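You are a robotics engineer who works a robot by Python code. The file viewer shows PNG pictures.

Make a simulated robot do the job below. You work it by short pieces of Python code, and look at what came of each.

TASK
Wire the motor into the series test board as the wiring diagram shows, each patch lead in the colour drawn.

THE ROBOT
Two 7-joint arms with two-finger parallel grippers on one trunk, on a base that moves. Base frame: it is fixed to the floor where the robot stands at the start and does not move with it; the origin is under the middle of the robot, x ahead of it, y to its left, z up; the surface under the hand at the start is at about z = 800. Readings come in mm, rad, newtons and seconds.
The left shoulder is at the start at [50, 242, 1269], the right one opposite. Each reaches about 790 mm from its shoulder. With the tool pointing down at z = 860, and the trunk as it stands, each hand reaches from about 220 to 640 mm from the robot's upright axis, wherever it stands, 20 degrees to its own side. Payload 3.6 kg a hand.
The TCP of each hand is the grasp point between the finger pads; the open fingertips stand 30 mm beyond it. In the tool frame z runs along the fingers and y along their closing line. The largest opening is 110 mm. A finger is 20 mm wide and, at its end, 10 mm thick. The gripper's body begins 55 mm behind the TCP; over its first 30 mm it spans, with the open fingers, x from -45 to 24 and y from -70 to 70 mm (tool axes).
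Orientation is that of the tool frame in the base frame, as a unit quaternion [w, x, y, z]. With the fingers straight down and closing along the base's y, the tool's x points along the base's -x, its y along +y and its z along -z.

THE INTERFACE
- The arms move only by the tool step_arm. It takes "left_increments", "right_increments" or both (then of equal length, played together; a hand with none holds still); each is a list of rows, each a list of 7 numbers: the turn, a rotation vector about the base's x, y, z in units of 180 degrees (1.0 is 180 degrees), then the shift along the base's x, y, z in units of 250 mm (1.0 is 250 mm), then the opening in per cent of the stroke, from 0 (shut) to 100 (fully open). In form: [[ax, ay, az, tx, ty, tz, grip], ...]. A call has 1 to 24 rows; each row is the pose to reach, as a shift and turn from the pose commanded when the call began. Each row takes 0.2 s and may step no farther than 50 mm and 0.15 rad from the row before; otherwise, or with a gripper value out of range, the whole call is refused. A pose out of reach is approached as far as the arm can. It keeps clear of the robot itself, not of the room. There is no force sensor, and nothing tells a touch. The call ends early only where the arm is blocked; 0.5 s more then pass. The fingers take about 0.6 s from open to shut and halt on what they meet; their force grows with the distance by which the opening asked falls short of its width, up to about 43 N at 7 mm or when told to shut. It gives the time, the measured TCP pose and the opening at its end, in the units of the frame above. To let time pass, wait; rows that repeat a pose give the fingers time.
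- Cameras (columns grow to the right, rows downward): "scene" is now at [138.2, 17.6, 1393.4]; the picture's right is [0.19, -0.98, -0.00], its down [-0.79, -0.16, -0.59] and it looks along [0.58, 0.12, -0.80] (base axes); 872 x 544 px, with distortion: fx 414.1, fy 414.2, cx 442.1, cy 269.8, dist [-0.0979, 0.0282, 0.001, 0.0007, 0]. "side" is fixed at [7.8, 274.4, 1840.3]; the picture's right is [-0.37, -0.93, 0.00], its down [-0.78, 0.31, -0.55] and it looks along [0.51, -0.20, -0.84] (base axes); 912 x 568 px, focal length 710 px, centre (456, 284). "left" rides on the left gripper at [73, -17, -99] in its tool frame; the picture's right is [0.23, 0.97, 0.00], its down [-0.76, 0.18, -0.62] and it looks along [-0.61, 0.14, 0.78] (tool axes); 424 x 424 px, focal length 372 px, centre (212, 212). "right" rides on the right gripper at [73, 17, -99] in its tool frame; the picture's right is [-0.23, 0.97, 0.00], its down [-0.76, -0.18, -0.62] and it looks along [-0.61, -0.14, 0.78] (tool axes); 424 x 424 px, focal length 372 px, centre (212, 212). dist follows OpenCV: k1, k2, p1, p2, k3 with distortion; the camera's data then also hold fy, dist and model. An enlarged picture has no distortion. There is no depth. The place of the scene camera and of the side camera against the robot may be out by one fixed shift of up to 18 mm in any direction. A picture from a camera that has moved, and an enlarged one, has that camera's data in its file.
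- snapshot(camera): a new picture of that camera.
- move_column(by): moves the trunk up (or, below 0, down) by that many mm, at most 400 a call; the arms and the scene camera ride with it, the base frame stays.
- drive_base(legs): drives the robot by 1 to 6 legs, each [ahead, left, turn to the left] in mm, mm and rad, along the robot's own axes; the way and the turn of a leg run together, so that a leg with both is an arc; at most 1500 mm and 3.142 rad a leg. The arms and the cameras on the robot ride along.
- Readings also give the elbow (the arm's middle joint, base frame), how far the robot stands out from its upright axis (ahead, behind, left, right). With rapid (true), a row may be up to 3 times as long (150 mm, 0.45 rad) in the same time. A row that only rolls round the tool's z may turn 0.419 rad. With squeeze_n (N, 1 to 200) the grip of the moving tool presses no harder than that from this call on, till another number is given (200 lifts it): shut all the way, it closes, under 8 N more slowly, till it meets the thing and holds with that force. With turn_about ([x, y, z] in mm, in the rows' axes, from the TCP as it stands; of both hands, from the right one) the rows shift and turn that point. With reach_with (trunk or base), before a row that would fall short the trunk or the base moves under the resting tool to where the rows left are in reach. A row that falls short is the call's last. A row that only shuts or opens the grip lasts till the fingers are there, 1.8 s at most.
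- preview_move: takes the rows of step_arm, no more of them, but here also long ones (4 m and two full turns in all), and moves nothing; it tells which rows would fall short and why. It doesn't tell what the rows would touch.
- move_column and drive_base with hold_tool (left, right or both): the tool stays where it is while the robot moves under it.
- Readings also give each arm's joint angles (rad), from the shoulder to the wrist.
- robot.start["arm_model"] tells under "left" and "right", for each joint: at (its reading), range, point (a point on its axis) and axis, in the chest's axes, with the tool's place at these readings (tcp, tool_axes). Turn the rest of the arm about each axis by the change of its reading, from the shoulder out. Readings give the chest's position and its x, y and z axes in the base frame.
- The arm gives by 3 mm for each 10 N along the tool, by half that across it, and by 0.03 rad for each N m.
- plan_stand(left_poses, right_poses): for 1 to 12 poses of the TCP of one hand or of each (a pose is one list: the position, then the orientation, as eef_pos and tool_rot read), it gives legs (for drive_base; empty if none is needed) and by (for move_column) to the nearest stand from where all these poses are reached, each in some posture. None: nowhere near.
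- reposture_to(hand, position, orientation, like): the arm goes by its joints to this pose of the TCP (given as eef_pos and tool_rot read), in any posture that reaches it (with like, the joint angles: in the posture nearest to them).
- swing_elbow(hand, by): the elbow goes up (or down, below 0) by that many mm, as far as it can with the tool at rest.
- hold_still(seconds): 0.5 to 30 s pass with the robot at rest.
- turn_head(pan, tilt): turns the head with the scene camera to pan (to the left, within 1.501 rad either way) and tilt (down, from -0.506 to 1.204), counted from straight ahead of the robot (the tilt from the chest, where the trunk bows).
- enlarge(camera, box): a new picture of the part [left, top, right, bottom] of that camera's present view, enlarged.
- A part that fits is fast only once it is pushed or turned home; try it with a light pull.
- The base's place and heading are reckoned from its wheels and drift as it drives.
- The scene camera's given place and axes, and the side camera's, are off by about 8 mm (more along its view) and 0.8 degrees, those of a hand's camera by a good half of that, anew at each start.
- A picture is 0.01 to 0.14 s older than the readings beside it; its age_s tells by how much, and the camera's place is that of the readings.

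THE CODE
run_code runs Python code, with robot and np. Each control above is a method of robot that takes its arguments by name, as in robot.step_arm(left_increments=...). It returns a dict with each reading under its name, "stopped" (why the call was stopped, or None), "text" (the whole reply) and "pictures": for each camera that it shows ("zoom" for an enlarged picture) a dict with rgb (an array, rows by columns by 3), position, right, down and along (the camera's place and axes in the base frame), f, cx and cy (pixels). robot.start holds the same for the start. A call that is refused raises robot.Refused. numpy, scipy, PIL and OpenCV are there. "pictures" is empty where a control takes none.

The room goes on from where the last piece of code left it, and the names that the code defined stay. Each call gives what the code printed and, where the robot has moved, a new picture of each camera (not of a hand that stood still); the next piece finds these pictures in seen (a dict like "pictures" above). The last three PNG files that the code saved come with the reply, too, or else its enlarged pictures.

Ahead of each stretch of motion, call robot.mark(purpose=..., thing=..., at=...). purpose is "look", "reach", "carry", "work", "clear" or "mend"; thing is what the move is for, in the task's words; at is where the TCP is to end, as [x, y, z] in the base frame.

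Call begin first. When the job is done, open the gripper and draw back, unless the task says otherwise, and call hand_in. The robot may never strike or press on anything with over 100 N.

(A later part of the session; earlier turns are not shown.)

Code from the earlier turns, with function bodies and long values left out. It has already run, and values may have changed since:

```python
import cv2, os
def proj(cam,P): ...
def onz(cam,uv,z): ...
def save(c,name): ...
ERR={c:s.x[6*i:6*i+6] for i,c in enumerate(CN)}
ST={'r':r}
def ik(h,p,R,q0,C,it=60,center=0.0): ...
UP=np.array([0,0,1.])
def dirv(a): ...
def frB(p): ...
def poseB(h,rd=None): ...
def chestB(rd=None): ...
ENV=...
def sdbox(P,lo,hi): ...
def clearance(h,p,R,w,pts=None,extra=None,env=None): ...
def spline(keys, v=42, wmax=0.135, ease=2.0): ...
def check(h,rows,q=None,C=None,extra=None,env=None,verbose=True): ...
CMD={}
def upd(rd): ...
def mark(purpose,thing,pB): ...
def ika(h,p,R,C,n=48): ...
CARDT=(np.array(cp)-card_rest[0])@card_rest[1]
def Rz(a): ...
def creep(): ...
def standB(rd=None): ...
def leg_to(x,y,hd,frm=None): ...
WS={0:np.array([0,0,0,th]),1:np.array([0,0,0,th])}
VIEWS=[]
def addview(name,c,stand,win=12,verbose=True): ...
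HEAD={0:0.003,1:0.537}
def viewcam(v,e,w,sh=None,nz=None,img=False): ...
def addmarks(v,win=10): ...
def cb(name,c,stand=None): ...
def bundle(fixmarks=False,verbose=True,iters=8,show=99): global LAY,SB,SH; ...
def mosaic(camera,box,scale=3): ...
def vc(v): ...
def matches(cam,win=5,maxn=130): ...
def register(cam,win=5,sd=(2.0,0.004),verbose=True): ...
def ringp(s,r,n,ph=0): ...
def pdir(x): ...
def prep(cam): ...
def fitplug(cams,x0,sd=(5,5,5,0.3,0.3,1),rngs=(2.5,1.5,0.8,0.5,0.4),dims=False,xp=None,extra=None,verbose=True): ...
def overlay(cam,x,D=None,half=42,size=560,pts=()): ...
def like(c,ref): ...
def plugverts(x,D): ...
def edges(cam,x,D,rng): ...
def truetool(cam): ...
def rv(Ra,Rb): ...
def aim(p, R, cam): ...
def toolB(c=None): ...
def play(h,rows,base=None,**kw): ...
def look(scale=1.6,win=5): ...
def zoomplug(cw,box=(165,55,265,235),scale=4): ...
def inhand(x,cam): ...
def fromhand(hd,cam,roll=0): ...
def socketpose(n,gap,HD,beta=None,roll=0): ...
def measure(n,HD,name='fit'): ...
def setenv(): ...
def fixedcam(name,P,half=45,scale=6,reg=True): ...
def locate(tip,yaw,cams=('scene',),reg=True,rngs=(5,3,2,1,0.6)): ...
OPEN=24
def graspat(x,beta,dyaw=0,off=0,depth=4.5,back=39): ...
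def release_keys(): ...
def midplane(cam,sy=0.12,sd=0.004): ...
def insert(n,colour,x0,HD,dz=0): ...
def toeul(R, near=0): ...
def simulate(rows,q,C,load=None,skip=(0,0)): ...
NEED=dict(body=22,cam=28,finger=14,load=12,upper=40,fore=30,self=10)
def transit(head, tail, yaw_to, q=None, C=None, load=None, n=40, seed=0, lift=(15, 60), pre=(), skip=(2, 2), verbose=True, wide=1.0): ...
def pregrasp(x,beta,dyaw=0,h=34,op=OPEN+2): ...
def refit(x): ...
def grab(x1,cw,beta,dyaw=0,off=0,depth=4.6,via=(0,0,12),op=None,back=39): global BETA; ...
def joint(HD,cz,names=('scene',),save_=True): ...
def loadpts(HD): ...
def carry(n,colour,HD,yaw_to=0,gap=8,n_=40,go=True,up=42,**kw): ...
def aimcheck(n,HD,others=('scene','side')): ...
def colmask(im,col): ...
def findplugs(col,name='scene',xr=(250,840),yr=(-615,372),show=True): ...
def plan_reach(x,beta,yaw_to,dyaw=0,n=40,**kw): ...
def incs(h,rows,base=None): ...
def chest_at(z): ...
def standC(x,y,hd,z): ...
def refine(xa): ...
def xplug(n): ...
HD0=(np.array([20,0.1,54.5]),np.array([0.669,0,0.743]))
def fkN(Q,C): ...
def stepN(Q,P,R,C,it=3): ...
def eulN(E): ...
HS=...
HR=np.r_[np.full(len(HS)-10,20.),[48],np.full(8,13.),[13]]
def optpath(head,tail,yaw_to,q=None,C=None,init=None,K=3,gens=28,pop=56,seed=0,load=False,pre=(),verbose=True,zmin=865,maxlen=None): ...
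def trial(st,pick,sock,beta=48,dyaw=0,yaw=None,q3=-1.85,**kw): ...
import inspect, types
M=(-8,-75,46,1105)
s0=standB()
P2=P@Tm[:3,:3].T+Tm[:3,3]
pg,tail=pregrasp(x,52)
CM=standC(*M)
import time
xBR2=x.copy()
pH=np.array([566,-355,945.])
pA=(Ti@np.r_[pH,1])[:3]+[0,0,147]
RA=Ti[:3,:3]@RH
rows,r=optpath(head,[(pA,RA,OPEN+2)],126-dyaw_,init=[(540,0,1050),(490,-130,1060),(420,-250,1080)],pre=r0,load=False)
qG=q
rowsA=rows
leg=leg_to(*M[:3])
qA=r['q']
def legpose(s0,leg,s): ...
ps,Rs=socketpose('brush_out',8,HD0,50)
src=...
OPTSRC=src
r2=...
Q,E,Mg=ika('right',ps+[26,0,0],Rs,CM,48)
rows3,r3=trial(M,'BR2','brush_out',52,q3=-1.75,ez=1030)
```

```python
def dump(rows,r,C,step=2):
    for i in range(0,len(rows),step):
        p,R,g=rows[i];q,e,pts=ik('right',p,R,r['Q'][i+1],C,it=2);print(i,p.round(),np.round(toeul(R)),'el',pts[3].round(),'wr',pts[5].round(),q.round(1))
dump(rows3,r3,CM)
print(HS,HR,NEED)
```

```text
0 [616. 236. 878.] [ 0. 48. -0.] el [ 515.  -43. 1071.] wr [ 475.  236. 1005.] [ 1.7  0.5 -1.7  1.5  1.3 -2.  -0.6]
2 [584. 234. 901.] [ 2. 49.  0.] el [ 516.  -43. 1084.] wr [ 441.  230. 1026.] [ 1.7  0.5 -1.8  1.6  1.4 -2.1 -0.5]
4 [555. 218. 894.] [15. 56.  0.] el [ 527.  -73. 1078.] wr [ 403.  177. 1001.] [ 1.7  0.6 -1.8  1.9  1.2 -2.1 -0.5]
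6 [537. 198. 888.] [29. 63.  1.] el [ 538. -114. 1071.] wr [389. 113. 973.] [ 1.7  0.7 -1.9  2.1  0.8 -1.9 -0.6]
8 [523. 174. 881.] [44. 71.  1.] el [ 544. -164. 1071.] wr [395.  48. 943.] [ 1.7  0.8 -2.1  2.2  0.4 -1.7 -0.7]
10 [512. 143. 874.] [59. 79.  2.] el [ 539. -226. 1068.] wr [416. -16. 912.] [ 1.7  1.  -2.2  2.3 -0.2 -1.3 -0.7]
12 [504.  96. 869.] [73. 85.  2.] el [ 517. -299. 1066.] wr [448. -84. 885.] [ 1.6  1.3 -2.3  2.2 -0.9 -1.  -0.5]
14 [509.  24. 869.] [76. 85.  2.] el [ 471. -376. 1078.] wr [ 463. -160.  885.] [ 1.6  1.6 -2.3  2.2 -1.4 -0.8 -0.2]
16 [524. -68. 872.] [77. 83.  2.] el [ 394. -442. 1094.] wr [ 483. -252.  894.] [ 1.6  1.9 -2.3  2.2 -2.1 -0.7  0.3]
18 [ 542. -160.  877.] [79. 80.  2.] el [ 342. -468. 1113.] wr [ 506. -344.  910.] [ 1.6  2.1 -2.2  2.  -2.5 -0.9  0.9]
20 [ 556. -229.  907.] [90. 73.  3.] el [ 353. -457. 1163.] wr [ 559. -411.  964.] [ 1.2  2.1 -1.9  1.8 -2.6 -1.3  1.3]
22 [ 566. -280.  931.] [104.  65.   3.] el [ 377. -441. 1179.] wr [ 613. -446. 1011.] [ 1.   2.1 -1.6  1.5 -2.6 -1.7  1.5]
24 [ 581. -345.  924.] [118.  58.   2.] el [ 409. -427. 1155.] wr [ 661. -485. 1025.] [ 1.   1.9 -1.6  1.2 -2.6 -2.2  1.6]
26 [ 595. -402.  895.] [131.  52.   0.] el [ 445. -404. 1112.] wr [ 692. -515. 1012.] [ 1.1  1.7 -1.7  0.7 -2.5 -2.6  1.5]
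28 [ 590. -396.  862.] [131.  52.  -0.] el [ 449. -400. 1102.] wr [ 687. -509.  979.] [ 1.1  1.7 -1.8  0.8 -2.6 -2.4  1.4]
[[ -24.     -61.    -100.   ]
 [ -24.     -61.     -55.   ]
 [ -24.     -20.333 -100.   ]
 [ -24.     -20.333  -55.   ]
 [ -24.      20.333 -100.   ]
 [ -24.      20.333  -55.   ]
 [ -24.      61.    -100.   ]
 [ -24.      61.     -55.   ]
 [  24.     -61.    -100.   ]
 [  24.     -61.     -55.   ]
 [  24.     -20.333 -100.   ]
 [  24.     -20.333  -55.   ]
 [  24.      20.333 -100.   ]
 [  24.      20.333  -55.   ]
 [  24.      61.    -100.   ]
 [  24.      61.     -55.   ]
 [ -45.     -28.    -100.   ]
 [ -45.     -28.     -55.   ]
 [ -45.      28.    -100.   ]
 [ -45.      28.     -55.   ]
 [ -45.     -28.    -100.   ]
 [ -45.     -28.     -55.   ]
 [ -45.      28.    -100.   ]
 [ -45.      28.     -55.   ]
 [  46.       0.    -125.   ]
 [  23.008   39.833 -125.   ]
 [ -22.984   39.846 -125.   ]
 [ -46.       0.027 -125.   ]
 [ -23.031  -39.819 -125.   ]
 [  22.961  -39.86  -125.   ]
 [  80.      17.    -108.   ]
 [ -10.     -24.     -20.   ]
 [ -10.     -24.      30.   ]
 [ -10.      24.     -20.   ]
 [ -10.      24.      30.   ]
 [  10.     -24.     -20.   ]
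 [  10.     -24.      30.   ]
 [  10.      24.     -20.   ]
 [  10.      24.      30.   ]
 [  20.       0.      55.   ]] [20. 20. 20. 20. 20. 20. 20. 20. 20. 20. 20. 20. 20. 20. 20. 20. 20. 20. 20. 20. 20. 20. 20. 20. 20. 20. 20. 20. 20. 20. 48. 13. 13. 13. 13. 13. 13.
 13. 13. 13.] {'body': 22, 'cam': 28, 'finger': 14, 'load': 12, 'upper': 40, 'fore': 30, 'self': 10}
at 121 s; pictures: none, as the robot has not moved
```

```python
src=OPTSRC.replace("ez=1010,ezend=None,bmax=85)","ez=1030,ezend=None,bmax=75,qend=None,initE=None,wz=930)")
src=src.replace("    if init is not None: m[:,:3]=init\n","    if init is not None: m[:,:3]=init\n    if initE is not None: m[:,3:]=initE\n")
src=src.replace("c+=0.012*np.clip(ez-pts[:,3,2],0,None)","c+=0.03*np.clip(wz-pts[:,5,2],0,None)+0.012*np.clip(ez-pts[:,3,2],0,None)")
src=src.replace("return c+70*np.clip(0.25-mg,0,1).sum(1)","return c+(0 if qend is None else 8*np.abs(Q-qend)[:,[0,2]].sum(1))+70*np.clip(np.array([.25,.22,.22,.15,.2,.2,.25])-mg,0,1).sum(1)")
OPTSRC=src;exec(src,globals())
ENV['clutter']=((470,-100,800),(656,300,822))
qG2=np.array([1.1,1.62,-1.85,0.74,-2.62,-2.27,1.25]);qG2,e,_=ik('right',pg,tail[1][1],qG2,CM);print(qG2,e)
for ini in ([(540,-250,930),(500,-60,930),(490,130,920)],[(570,-280,1000),(560,-80,1060),(530,150,1020)]):
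    rows2,r2=optpath([(pg,tail[1][1],0),(pg+UP*42,tail[1][1],0,0.8)],[(ps+[-34,0,10],Rs,0),(ps,Rs,0,0.6)],0,q=qG2,C=CM,init=ini,load=True,zmin=890)
    dump(rows2,r2,CM,3)
```

```text
[ 1.078  1.624 -1.94   0.735 -2.574 -2.285  1.219] 0.028151981708204217
cost 39 rows 31 [[557, -248, 929, 82, 76, 10], [519, -18, 895, 75, 68, 16], [475, 173, 922, 60, 33, 9]]
   q [ 1.99  0.31 -2.25  1.51 -2.59  1.64  1.68] mg 0.11 j4 dq 0.34 err 0.1 elbow [ 493.   -8. 1149.] {'body': (14.8, 'hang_lamp_out', 16)}
0 [ 586. -391.  837.] [131.  52.  -0.] el [ 454. -395. 1093.] wr [ 683. -505.  954.] [ 1.1  1.7 -1.9  0.8 -2.6 -2.3  1.3]
3 [ 582. -373.  900.] [122.  57.   2.] el [ 419. -425. 1125.] wr [ 668. -507. 1003.] [ 1.2  1.8 -1.8  1.  -2.6 -2.3  1.6]
6 [ 572. -324.  920.] [101.  68.   6.] el [ 368. -453. 1143.] wr [ 611. -495.  992.] [ 1.3  2.  -1.9  1.3 -2.6 -1.9  1.6]
9 [ 556. -242.  929.] [82. 76. 10.] el [ 320. -469. 1159.] wr [ 539. -426.  975.] [ 1.3  2.2 -1.9  1.8 -2.6 -1.3  1.4]
12 [ 535. -109.  906.] [78. 73. 15.] el [ 362. -456. 1145.] wr [ 511. -290.  961.] [ 1.3  2.1 -1.9  2.2 -2.6 -0.6  1.2]
15 [509.  27. 898.] [73. 63. 15.] el [ 438. -410. 1082.] wr [ 481. -142.  981.] [ 1.9  1.7 -2.2  2.4 -2.6  0.2  0.9]
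18 [481. 139. 917.] [65. 39. 11.] el [ 533. -245. 1151.] wr [ 456.   20. 1063.] [ 2.2  1.1 -2.2  2.3 -2.4  0.9  1. ]
21 [481. 198. 919.] [46. 35.  6.] el [ 531. -133. 1186.] wr [ 416.  108. 1074.] [ 2.2  0.7 -2.1  2.1 -2.5  1.2  1.4]
24 [501. 220. 909.] [23. 41.  3.] el [ 507.  -56. 1195.] wr [ 388.  165. 1051.] [ 2.2  0.5 -2.2  2.  -2.6  1.5  1.7]
27 [545. 235. 888.] [ 1. 48.  0.] el [ 484.   -1. 1169.] wr [ 405.  232. 1016.] [ 2.   0.3 -2.2  1.7 -2.6  1.7  1.7]
30 [595. 236. 871.] [ 0. 48. -0.] el [ 493.   -8. 1149.] wr [453. 236. 999.] [ 2.   0.3 -2.2  1.5 -2.6  1.6  1.7]
cost 35 rows 28 [[549, -298, 941, 121, 71, 4], [553, -83, 1030, 85, 89, 16], [577, 254, 989, 39, 41, 4]]
   q [ 1.97  0.32 -2.22  1.51 -2.62  1.67  1.66] mg 0.15 j4 dq 0.35 err 0.1 elbow [ 496.  -10. 1144.] {'body': (21.8, 'hang_lamp_out', 14)}
0 [ 586. -391.  837.] [131.  52.  -0.] el [ 455. -395. 1093.] wr [ 683. -505.  954.] [ 1.1  1.7 -1.9  0.8 -2.6 -2.3  1.3]
3 [ 561. -344.  918.] [126.  63.   2.] el [ 408. -432. 1131.] wr [ 664. -478. 1004.] [ 1.3  1.9 -1.7  1.1 -2.6 -2.4  1.7]
6 [ 550. -234.  978.] [112.  79.   8.] el [ 369. -453. 1143.] wr [ 624. -405. 1014.] [ 1.4  2.  -1.7  1.6 -2.5 -1.9  1.8]
9 [ 552. -127. 1024.] [93. 88. 15.] el [ 343. -463. 1150.] wr [ 563. -317. 1032.] [ 1.4  2.1 -1.6  2.  -2.6 -1.1  1.7]
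12 [ 558.    7. 1027.] [75. 83. 15.] el [ 402. -438. 1106.] wr [ 513. -177. 1051.] [ 1.7  1.9 -1.7  2.4 -2.6 -0.1  1.2]
15 [ 567.  141. 1017.] [61. 63. 11.] el [ 517. -304. 1118.] wr [ 500.  -15. 1103.] [ 2.   1.3 -1.8  2.3 -2.6  0.8  1. ]
18 [576. 242. 999.] [46. 43.  5.] el [ 538. -145. 1160.] wr [ 494.  140. 1136.] [ 2.   0.8 -1.8  1.8 -2.4  1.2  0.9]
21 [573. 249. 959.] [23. 43.  2.] el [ 520.  -77. 1178.] wr [ 455.  193. 1098.] [ 2.1  0.5 -2.   1.7 -2.6  1.5  1.3]
24 [561. 237. 892.] [ 1. 48.  0.] el [ 490.   -8. 1162.] wr [ 421.  234. 1020.] [ 2.   0.3 -2.2  1.6 -2.6  1.7  1.7]
27 [595. 236. 871.] [ 0. 48. -0.] el [ 496.  -10. 1144.] wr [453. 236. 999.] [ 2.   0.3 -2.2  1.5 -2.6  1.7  1.7]
at 121 s; pictures: none, as the robot has not moved
```

```python
mark('clear','yellow plug in LAMP OUT',pA)
ok=play('right',rowsA)
robot.mark(purpose='look',thing='aisle beside the robot, where the diagram card will swing',at=[float(v) for v in frB(pA)])
rd=upd(robot.turn_head(pan=1.45,tilt=0.8))
sc=mosaic('scene',[0,0,872,544],1.5);c=cb('scene',sc)
im=sc['rgb'].copy()
for z in (730,1030):
    for P_ in P2[::max(1,len(P2)//60)]:
        pass
def dots(im,c,P,col):
    for p in P:
        if (p-c['position'])@c['along']>50:
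            u=proj(c,p);cv2.circle(im,(int(u[0]),int(u[1])),2,col,-1)
dots(im,c,P2+[0,0,-147],(255,0,255));save(im,'aisle');print(c['position'],c['along'])
```

```text
t 125.8 right at [ 373.8 -288.3 1092.1] track [-0.8  0.1  0.1] [1. 3. 6.] w 28.0 q [0.36, 1.99, -1.21, 1.2, -2.54, -2.11, 1.36] elbow [ 205. -271. 1347.]
[  16.97   349.195 1379.116] [-0.138  0.675 -0.724]
at 128 s; pictures: scene, right, side, aisle.png
```

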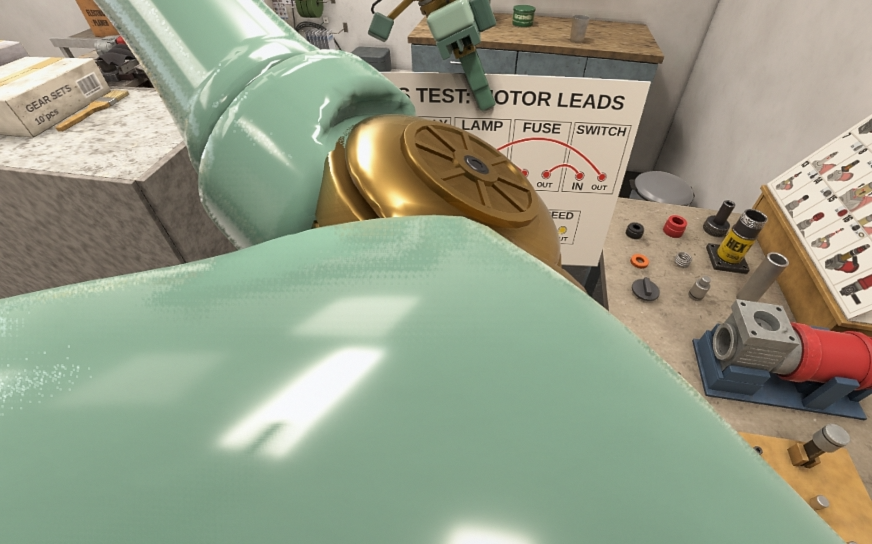

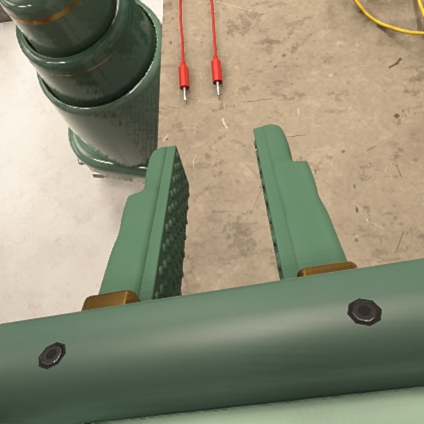

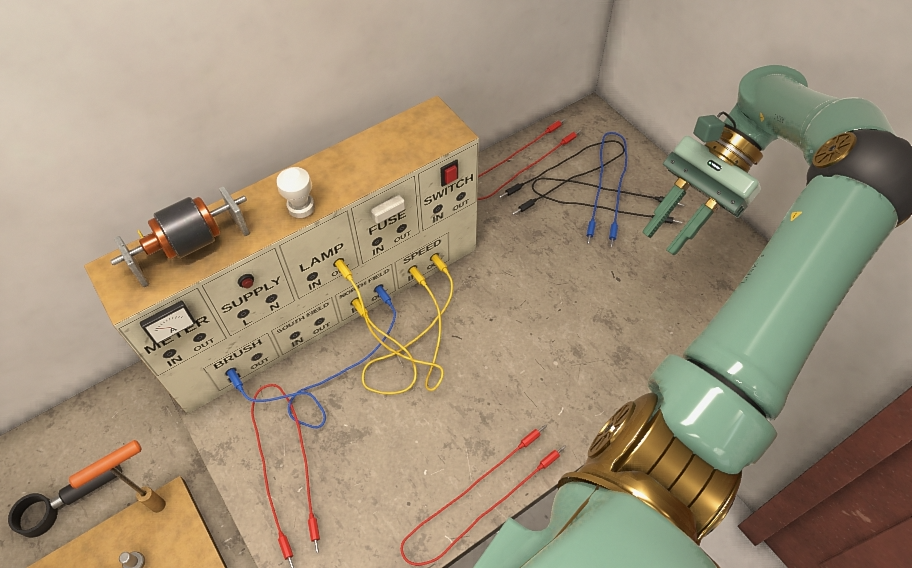

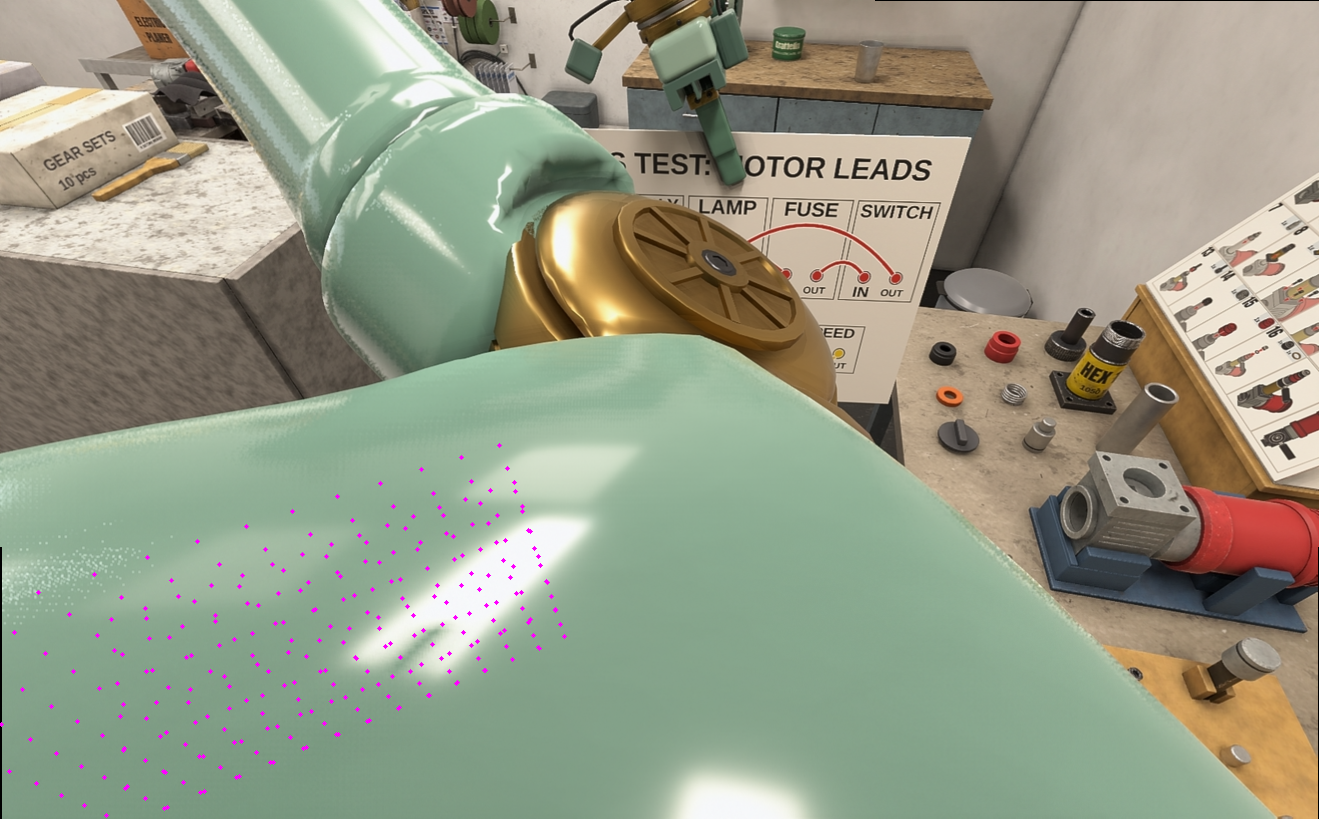

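```python
cA=c
for uv in ((228,280),(0,253),(302,228),(300,398)):
    print(uv,[onz(c,uv,z).round() for z in (700,800,900,1000)])
v=VIEWS[4];c4=viewcam(v,ERR['scene'],WS[0],img=True);save(c4,'old');print(c4['rgb'].shape)
print(len(VIEWS))
z=robot.enlarge(camera='scene',box=[0,30,300,290])['pictures']['zoom'];save(z,'z')
```

```text
(228, 280) [array([-1098.,  1170.,   700.]), array([-934., 1049.,  800.]), array([-770.,  928.,  900.]), array([-606.,  807., 1000.])]
(0, 253) [array([-1677.,  1165.,   700.]), array([-1428.,  1045.,   800.]), array([-1178.,   925.,   900.]), array([-929.,  805., 1000.])]
(302, 228) [array([-1082.,  1392.,   700.]), array([-920., 1239.,  800.]), array([-758., 1085.,  900.]), array([-596.,  931., 1000.])]
(300, 398) [array([-728.,  887.,  700.]), array([-618.,  808.,  800.]), array([-508.,  729.,  900.]), array([-399.,  650., 1000.])]
(987, 1138, 3)
13
at 128 s; pictures: old.png, z.png
```

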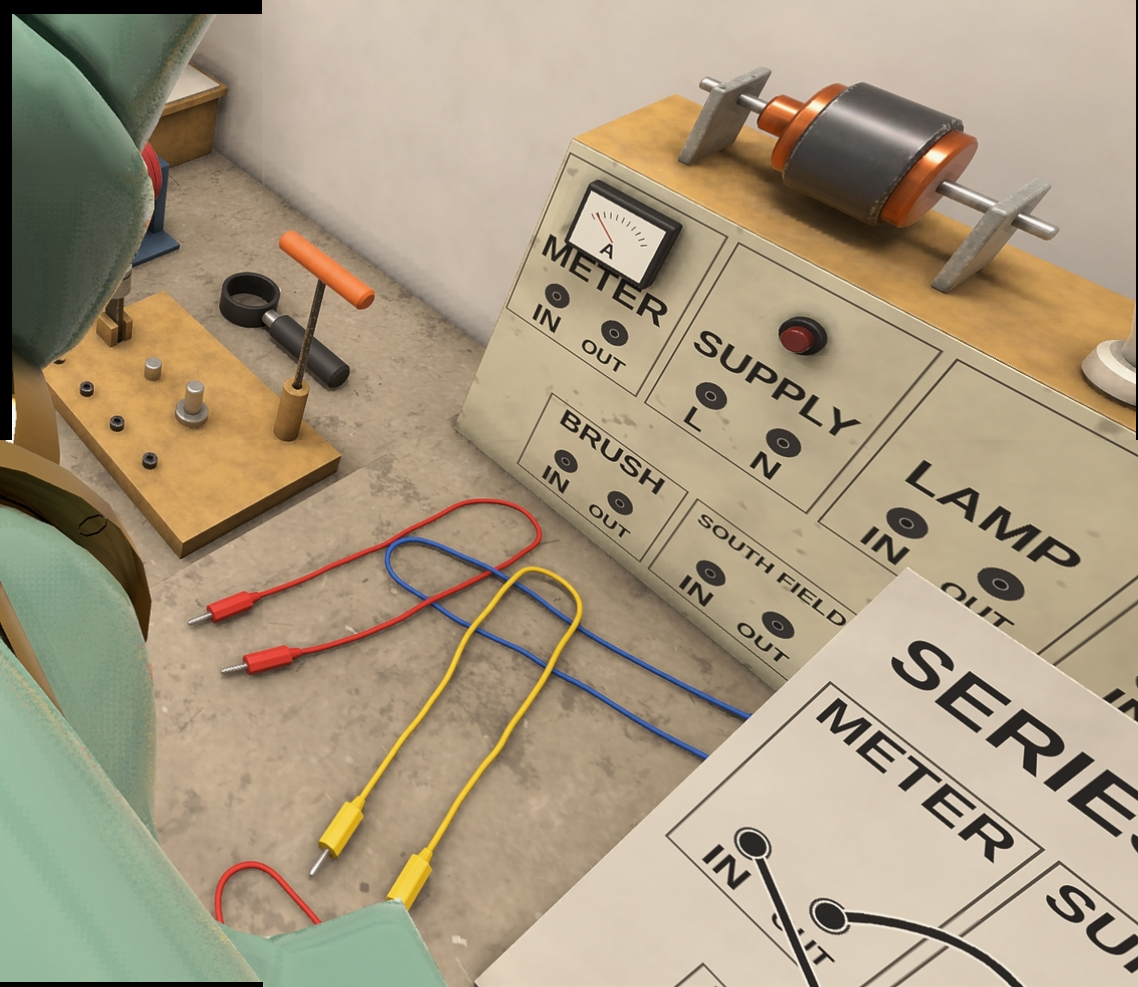

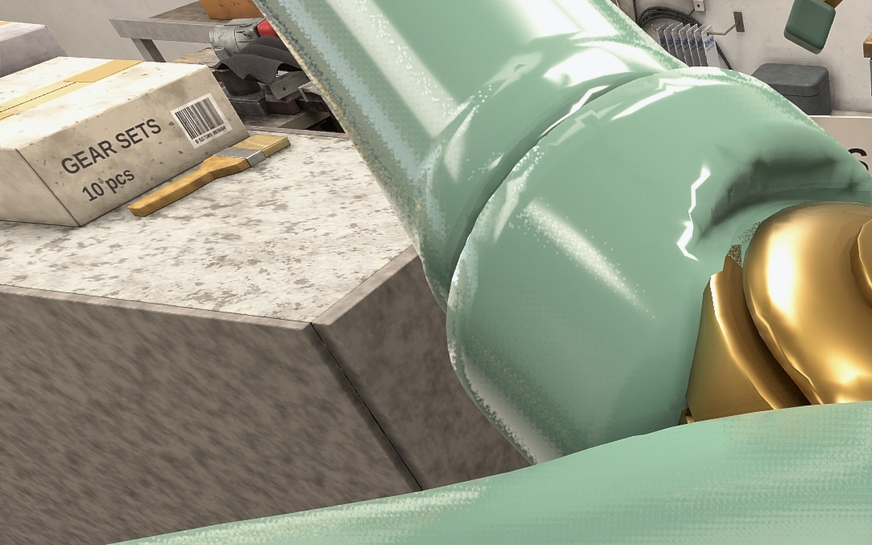

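```python
for z in (800,900,1000): print(z,np.linalg.norm(onz(cA,(95,197),z)-onz(cA,(205,147),z)).round())
s0=standB();leg=leg_to(*M[:3]);pL,RL=poseB('left');P=CARDT@RL.T+pL
for s in np.linspace(0,1,9):
    st=legpose(s0,leg,s);T=standC(*st,1252)@np.linalg.inv(standC(*s0,1252));Q_=P@T[:3,:3].T+T[:3,3]
    print(np.round(st),Q_.min(0).round(),Q_.max(0).round(),[round(sdbox(Q_,(-3000,cy,0),(cx,3000,2000)).min()) for cx,cy in((-934,1049),(-770,928),(-606,807))],round(sdbox(Q_,(246,-600,0),(840,1500,2000)).min()))
print(leg)
```

```text
800 281.0
900 232.0
1000 184.0
[ -1. 228.  18.] [-263.  817.  877.] [ 176. 1050. 1178.] [674, 507, 343] 70
[-10. 191.  22.] [-318.  764.  877.] [ 128. 1020. 1178.] [626, 452, 288] 118
[-17. 153.  25.] [-370.  709.  877.] [  81.  987. 1178.] [589, 403, 236] 165
[-21. 115.  29.] [-418.  651.  877.] [  36.  951. 1178.] [565, 368, 188] 210
[-23.  77.  32.] [-462.  591.  877.] [  -7.  911. 1178.] [555, 352, 153] 253
[-23.  39.  36.] [-502.  529.  877.] [ -47.  869. 1178.] [561, 358, 156] 293
[-20.   1.  39.] [-538.  465.  877.] [ -85.  823. 1178.] [582, 384, 195] 331
[-15. -37.  43.] [-570.  400.  877.] [-121.  774. 1178.] [616, 425, 236] 367
[ -8. -75.  46.] [-598.  333.  877.] [-153.  723. 1178.] [659, 465, 272] 399
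[-168.06217913973228, -256.0889942485363, 0.48809738007244247]
at 128 s; pictures: none, as the robot has not moved
```

```python
mark('reach','blue patch lead',pH)
upd(robot.turn_head(pan=-0.9,tilt=0.62))
rd=upd(robot.drive_base(legs=[leg]));print(rd['robot x, y, heading'],standB(),rd['stopped'])
print(poseB('right')[0],poseB('left')[0]);creep()
```

```text
[15.3, -70.3, 1.022] (np.float64(0.958709690294954), np.float64(-72.39350977323411), np.float64(45.822533194301116)) None
[ 569.493 -357.523 1092.193] [-342.268  483.431 1163.793]
card shift px -1 1 0.89 t 133.8
at 134 s; pictures: scene, right, left, side, 771_zoom.png
```

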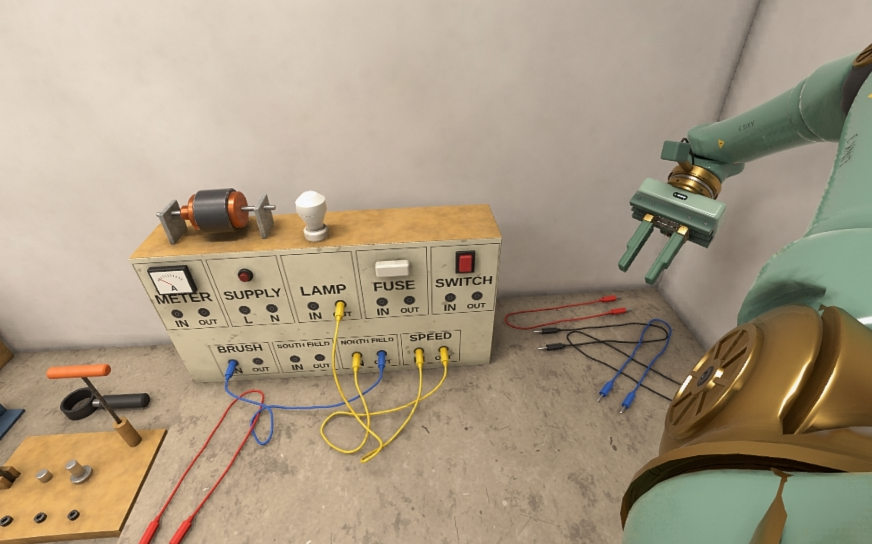

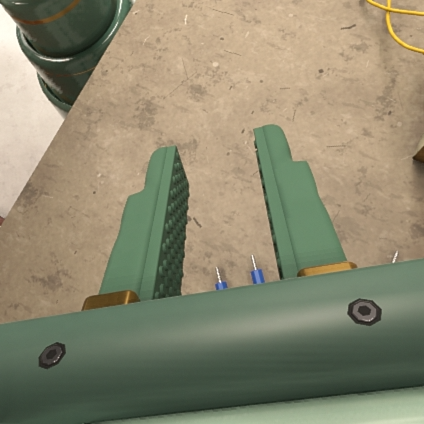

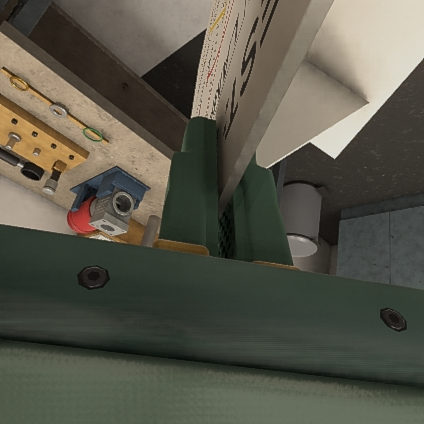

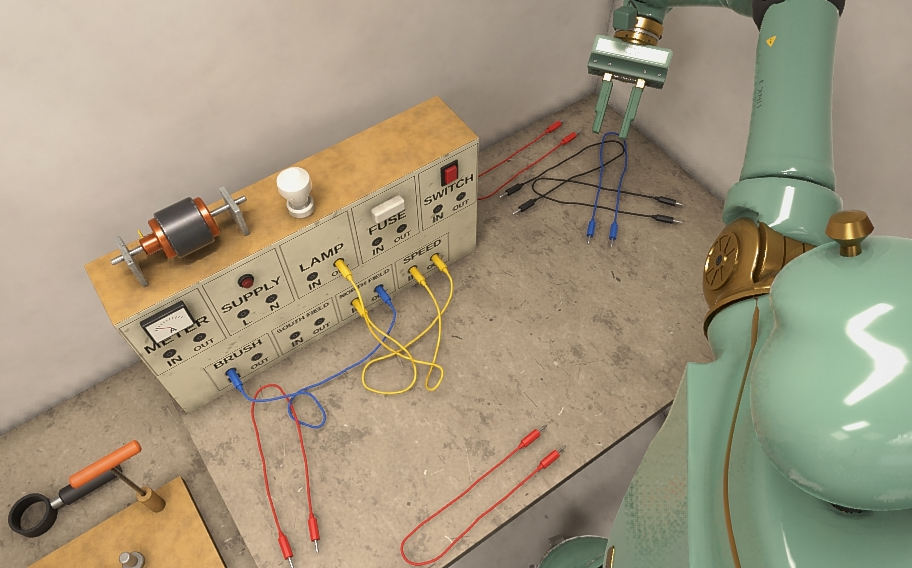

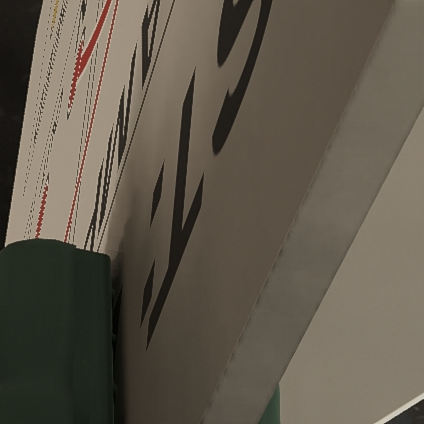

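```python
STAND=2;HEAD[2]=ST['r']['robot x, y, heading'][2];WS[2]=WS[1].copy()
sc=mosaic('scene',[60,150,700,544],2.5)
addview('scene',sc,2,16);addmarks(VIEWS[-1],14);bundle(fixmarks=True,show=1)
VIEWS.pop();addview('scene',sc,2,6);addmarks(VIEWS[-1],5);bundle(fixmarks=True,show=1)
print(standB(),toolB()[0],ST['r']['stands out'])
z=robot.enlarge(camera='right',box=[0,0,212,212])['pictures']['zoom'];save(z,'z')
z=robot.enlarge(camera='side',box=[500,330,880,568])['pictures']['zoom'];save(z,'z2')
```

```text
scene 2 12 [ 0.   2.6 12.4] [0.  2.5 0.9]
scene 2 marks 78 [-0.4  1.7  0. ]
right [-3.41  0.67  0.49] [8.9 2.2 1. ] LAY [0.998, 93.2, 969.6212, 849.8511] W [-2.44  1.47  0.64 12.75]
scene 2 90 rms 0.06 [ 0.  -0.1 -0.1] [-0.3  0.1 -0.1]
scene 2 0  
scene 2 marks 78 [0.2 0.  0. ]
right [-3.41  0.67  0.49] [8.9 2.2 1.1] LAY [0.998, 93.2, 969.6177, 849.8502] W [-2.42  1.54  0.64 12.75]
scene 2 78 rms 0.06 [ 0.  -0.1 -0.1] [-0.3  0.  -0. ]
(np.float64(1.4299976445418507), np.float64(-73.97878108767877), np.float64(45.807877238222126)) [ 569.12  -359.011 1092.393] [250.0, 278.0, 728.0, 807.0]
at 134 s; pictures: z.png, z2.png
```

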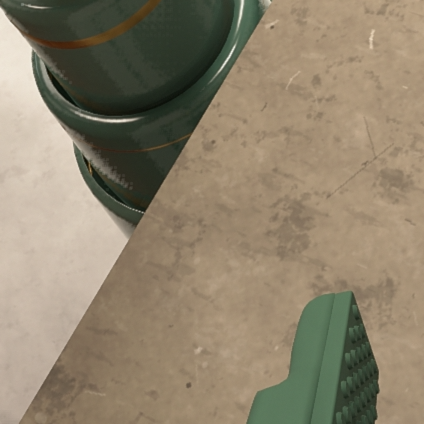

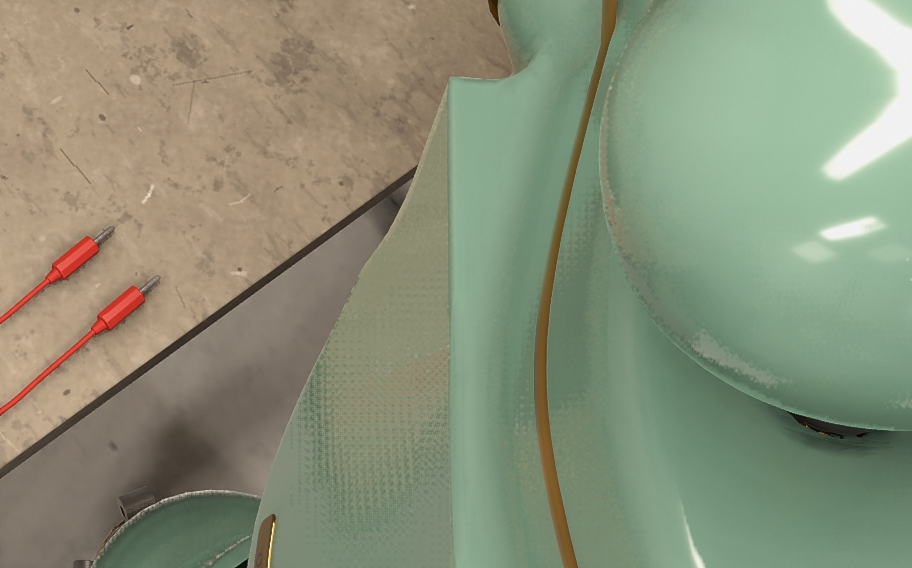

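```python
VIEWS.pop();addview('scene',sc,2,16);addmarks(VIEWS[-1],5);bundle(fixmarks=True,show=1)
rc=cb('right',mosaic('right',[0,0,424,265],3));im=rc['rgb'].copy()
sB=standB()
for z,col in ((300,(0,0,255)),(400,(0,255,255)),(500,(0,255,0)),(600,(255,255,0)),(700,(255,128,0)),(800,(255,0,0))):
    for rad in (0,100,200):
        dots(im,rc,[np.r_[sB[0],sB[1],z]+rad*dirv(a) for a in range(0,360,6)],col)
save(im,'col')
s2=cb('side',robot.snapshot(camera='side')['pictures']['side'])
Ci=np.linalg.inv(chestB())
for z in (1200,1250,1300,1350,1400): p=onz(s2,(690,362),z);print(z,p.round(),(Ci@np.r_[p,1]).round())
print(robot.start['text'][:1500])
```

```text
scene 2 12 [ 0.   0.6 13. ] [0.  2.7 1. ]
scene 2 marks 78 [0.1 0.  0. ]
right [-3.41  0.67  0.49] [8.9 2.2 1. ] LAY [0.9981, 93.2, 969.6198, 849.8499] W [-2.44  1.48  0.64 12.75]
scene 2 90 rms 0.06 [ 0.  -0.1 -0.1] [-0.3  0.  -0.1]
1200 [ 196. -101. 1200.] [  87. -161.  -42.    1.]
1250 [ 185.  -72. 1250.] [  96. -133.    9.    1.]
1300 [ 175.  -43. 1300.] [ 105. -106.   60.    1.]
1350 [ 164.  -14. 1350.] [113. -78. 111.   1.]
1400 [ 154.   15. 1400.] [122. -50. 162.   1.]
t: 0.0
left_eef_pos: [497.3, 238.1, 1302.9]
left_tool_rot: [0.001, 0.0, 1.0, 0.0]
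left_width: 109.9
left_joint angles: [2.229, 0.641, -1.751, 1.374, 2.834, -2.304, 1.59]
left_elbow: [278.5, 406.4, 1411.5]
right_eef_pos: [408.2, -150.0, 1297.6]
right_tool_rot: [0.0, 0.0, 1.0, 0.0]
right_width: 110.1
right_joint angles: [2.265, 0.614, -1.651, 1.747, -1.791, 2.178, -2.744]
right_elbow: [273.6, -400.5, 1424.3]
trunk travel left (down, up): [-383.0, 380.0]
robot x, y, heading: [2.4, 4.2, 0.003]
stands out: [550.0, 270.0, 477.0, 462.0]
chest position: [31.6, -0.2, 1269.5]
chest axes: [[0.9965, 0.0, -0.0836], [0.0, 1.0, 0.0], [0.0836, 0.0, 0.9965]]
head pan, tilt: [0.195, 0.934]
at 134 s; pictures: col.png
```

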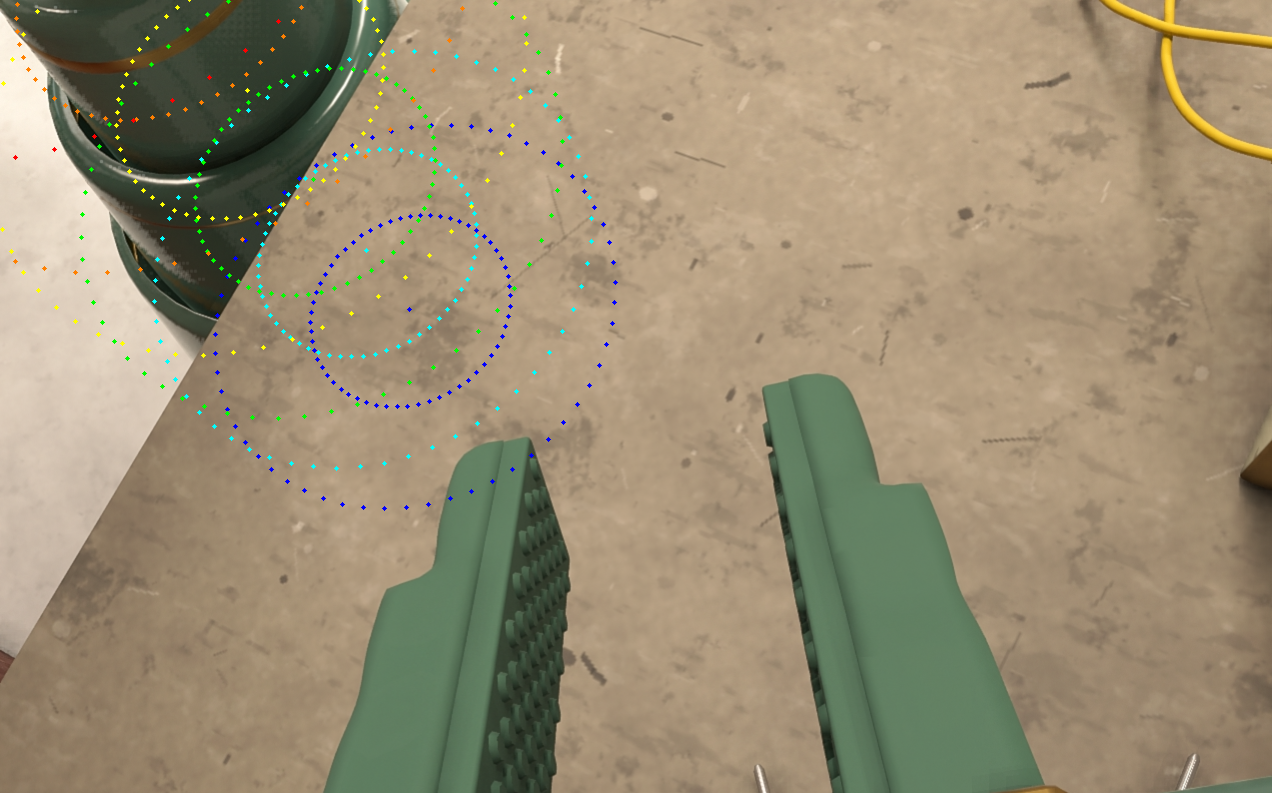

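```python
mark('reach','blue patch lead',pH)
rd=upd(robot.move_column(by=-147));print(rd['text'])
CMD['right']=(*toolB(),OPEN+2);print(CMD['right'][0],toeul(CMD['right'][1]));creep()
print(chestB().round(3),standC(*standB(),1105).round(3))
cw=look();print(truetool(cw)[0]-CMD['right'][0])
```

```text
t: 136.1
left_eef_pos: [-442.3, 397.1, 1018.4]
left_tool_rot: [0.22, -0.409, 0.885, 0.032]
left_width: 2.5
left_joint angles: [1.33, 2.505, -1.333, 1.717, 2.831, -1.569, -0.534]
left_elbow: [-425.0, 79.3, 1213.5]
right_eef_pos: [632.0, -222.8, 945.2]
right_tool_rot: [-0.412, 0.315, 0.841, 0.154]
right_width: 28.0
right_joint angles: [-0.026, 2.122, -1.321, 1.258, -2.122, -2.159, 0.946]
right_elbow: [535.4, -220.8, 1229.9]
trunk travel left (down, up): [-216.0, 547.0]
robot x, y, heading: [15.1, -70.1, 1.022]
stands out: [261.0, 278.0, 728.0, 810.0]
chest position: [56.8, -0.8, 1102.2]
chest axes: [[0.5078, 0.8295, -0.2325], [-0.8529, 0.5221, -0.0002], [0.1212, 0.1984, 0.9726]]
head pan, tilt: [-0.899, 0.62]
[ 568.403 -360.649  944.543] [126.17   52.25    0.024]
card shift px -1 1 0.88 t 136.1
[[   0.678   -0.717    0.162   57.281]
 [   0.697    0.697    0.167  -15.296]
 [  -0.232   -0.       0.973 1101.56 ]
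 [   0.       0.       0.       1.   ]] [[   0.683   -0.717    0.138   54.468]
 [   0.703    0.697    0.141  -19.014]
 [  -0.197    0.       0.98  1105.   ]
 [   0.       0.       0.       1.   ]]
reg board 0 table 77 med 0.02 in 77 shift [-0.1 -0.2  0.7] rot [ 0.3 -0.5 -1.6]
[ 0.247 -0.731  0.944]
at 136 s; pictures: scene, right, left, side, 800_zoom.png, 801_zoom.png, 802_zoom.png
```

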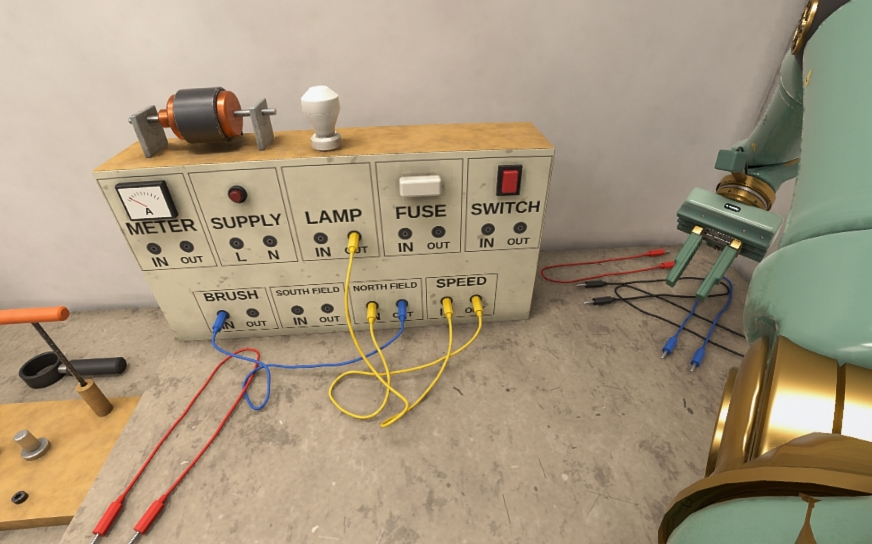

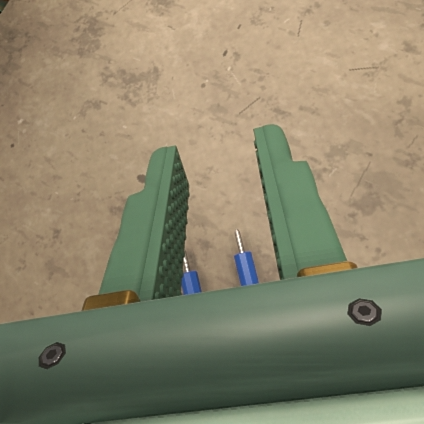

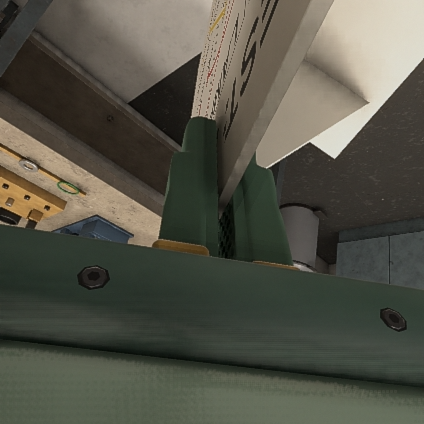

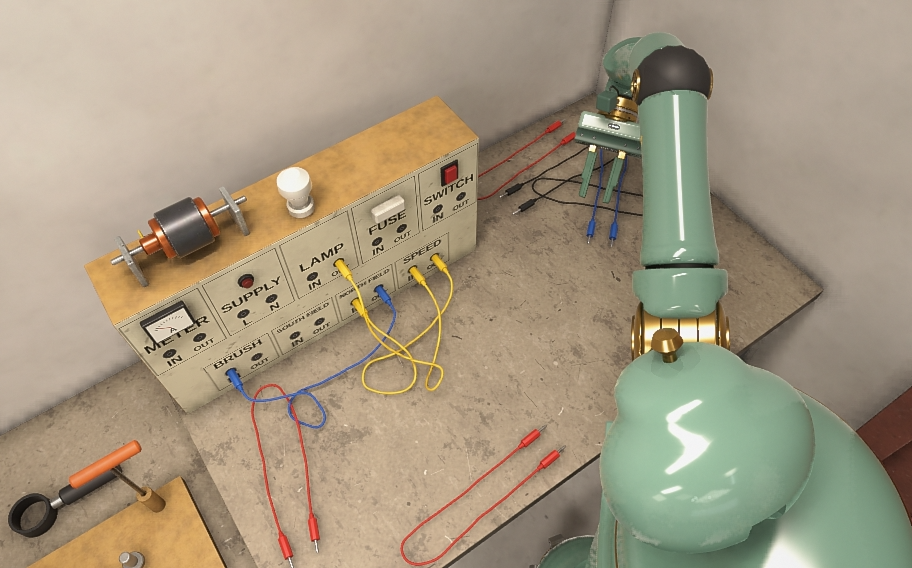

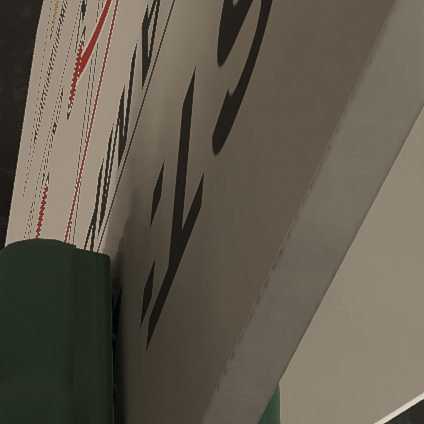

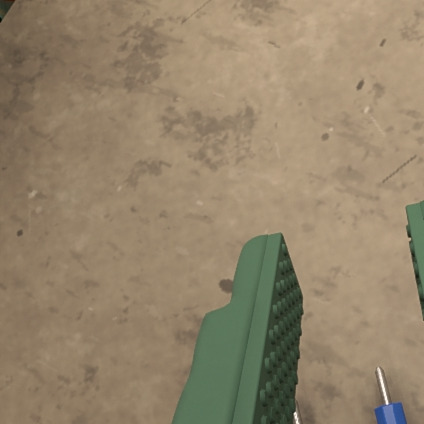

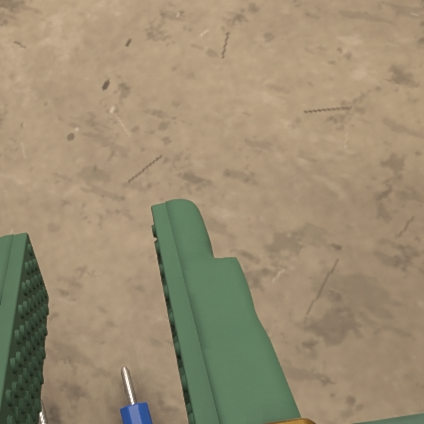

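```python
x=xBR2;pg,tail=pregrasp(x,52)
rows=spline([CMD['right'],tail[1]],v=36)
q=check('right',rows);C=chestB();qG,e,pts=ik('right',pg,tail[1][1],q,C);print(qG,e,clearance('right',pg,tail[1][1],28,pts))
ps,Rs=socketpose('brush_out',8,HD0,50)
rows2,r2=optpath([(pg,tail[1][1],0),(pg+UP*42,tail[1][1],0,0.8)],[(ps+[-34,0,10],Rs,0),(ps,Rs,0,0.6)],0,q=qG,C=C,init=[(549,-298,941),(545,-83,1030),(560,230,989)],initE=[(121,71,4),(85,80,12),(39,41,4)],load=True,zmin=890)
dump(rows2,r2,C,3)
```

```text
6 rows; ik err 0.1 q end [-0.12  1.78 -1.1   0.85 -2.24 -2.27  1.04] margin [1.04 0.46 1.25 0.81 0.62 0.59 1.96] elbow [ 484. -368. 1130.] 
   {'body': (60.3, 'table', 5), 'cam': (170.7, 'table', 5), 'finger': (35.5, 'table', 5), 'upper': (185.6, 'rightwall', 5), 'fore': (51.6, 'rightwall', 5)}
[-0.137  1.699 -1.009  0.825 -2.36  -2.194  1.018] 0.07360934075515654 {'body': (26.3, 'table'), 'cam': (136.7, 'table'), 'finger': (1.5, 'table'), 'upper': (180.1, 'rightwall'), 'fore': (56.1, 'rightwall')}
cost 49 rows 33 [[513, -247, 900, 105, 65, 4], [497, 91, 1017, 93, 105, 27], [541, 267, 949, 38, 37, 9]]
   q [ 1.83  0.41 -1.93  1.56  1.47 -1.94 -0.44] mg 0.15 j4 dq 0.59 err 0.1 elbow [ 523.  -28. 1095.] {'body': (18.4, 'hang_lamp_out', 13), 'upper': (32.2, 'switch', 21)}
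0 [ 586. -391.  837.] [131.  52.  -0.] el [ 483. -372. 1115.] wr [ 683. -505.  954.] [-0.1  1.7 -1.   0.8 -2.3 -2.2  1. ]
3 [ 554. -342.  887.] [120.  56.   1.] el [ 483. -343. 1201.] wr [ 634. -478.  993.] [-0.1  2.  -1.3  1.3 -2.1 -2.   0.9]
6 [ 510. -217.  908.] [103.  68.   5.] el [ 471. -323. 1249.] wr [ 556. -387.  980.] [-0.   2.2 -1.3  1.9 -2.  -1.7  0.8]
9 [502. -87. 958.] [99. 85. 14.] el [ 468. -328. 1249.] wr [ 536. -274.  973.] [ 0.1  2.2 -1.   2.2 -1.8 -1.5  0.9]
12 [ 498.   43. 1007.] [ 96. 102.  25.] el [ 488. -351. 1173.] wr [ 500. -144.  971.] [ 0.   1.9 -0.5  2.3 -1.5 -1.1  0.7]
15 [ 500.  137. 1013.] [ 87. 100.  26.] el [ 488. -339.  998.] wr [478. -50. 985.] [ 0.5  1.3 -0.6  2.3 -0.9 -0.3 -0.5]
18 [512. 204. 998.] [73. 75. 21.] el [ 541. -259. 1052.] wr [ 476.   23. 1044.] [ 1.5  1.2 -1.4  2.3  0.4 -0.7 -1.4]
21 [526. 246. 978.] [58. 52. 16.] el [ 557. -175. 1092.] wr [ 475.  103. 1092.] [ 1.8  0.9 -1.6  2.1  1.1 -1.1 -1.5]
24 [541. 267. 949.] [38. 37.  9.] el [ 549. -100. 1114.] wr [ 466.  177. 1099.] [ 1.9  0.7 -1.7  1.8  1.4 -1.5 -1.2]
27 [548. 252. 919.] [16. 42.  4.] el [ 534.  -54. 1118.] wr [ 427.  209. 1059.] [ 1.9  0.5 -1.8  1.8  1.5 -1.8 -0.7]
30 [568. 236. 878.] [ 0. 48. -0.] el [ 519.  -20. 1103.] wr [ 427.  236. 1005.] [ 1.9  0.4 -1.9  1.6  1.5 -2.  -0.3]
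at 136 s; pictures: none, as the robot has not moved
```

```python
hd_=[(pg,tail[1][1],0),(pg+UP*42,tail[1][1],0,0.8)];tl_=[(ps+[-34,0,10],Rs,0),(ps,Rs,0,0.6)]
t0=time.time()
for q0 in (qG,np.array([0.5,1.62,-1.45,0.74,-2.51,-2.27,1.18]),np.array([1.08,1.62,-1.94,0.74,-2.57,-2.28,1.22])):
    q0=ik('right',pg,tail[1][1],q0,C)[0];print(q0.round(2))
    rows2,r2=optpath(hd_,tl_,0,q=q0,C=C,init=[(560,-298,941),(553,-83,1030),(570,240,989)],initE=[(115,71,4),(85,82,14),(39,41,4)],load=True,zmin=890,gens=24)
    print(time.time()-t0)
```

```text
[-0.14  1.7  -1.01  0.82 -2.36 -2.19  1.02]
cost 50 rows 34 [[477, -231, 926, 97, 67, 4], [558, 61, 1072, 84, 115, 21], [517, 283, 991, 28, 38, 4]]
   q [ 1.59  0.46 -1.58  1.56  1.35 -2.18 -0.49] mg 0.17 j4 dq 0.48 err 0.1 elbow [ 523.  -42. 1035.] {'body': (21.3, 'hang_lamp_out', 16), 'upper': (27.9, 'switch', 23), 'fore': (34.9, 'switch', 23)}
14.287869930267334
[ 0.5   1.67 -1.46  0.82 -2.52 -2.2   1.11]
cost 40 rows 30 [[555, -292, 900, 120, 48, 10], [528, -63, 979, 92, 90, 7], [573, 224, 1045, 51, 42, 4]]
   q [ 2.    0.33 -2.18  1.56 -2.67  1.73  1.65] mg 0.11 j4 dq 0.43 err 0.1 elbow [ 510.  -10. 1140.] {'body': (24.5, 'hang_lamp_out', 15), 'finger': (18.5, 'hang_lamp_out', 13)}
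28.5836079120636
[ 1.08  1.68 -1.89  0.82 -2.63 -2.23  1.19]
cost 37 rows 28 [[546, -294, 962, 121, 71, -1], [556, -35, 1038, 86, 90, 12], [578, 286, 1059, 49, 46, 4]]
   q [ 2.01  0.33 -2.2   1.56 -2.65  1.72  1.66] mg 0.16 j4 dq 0.34 err 0.1 elbow [ 509.   -9. 1142.] {'body': (19.5, 'switch', 9)}
42.929584980010986
at 136 s; pictures: none, as the robot has not moved
```

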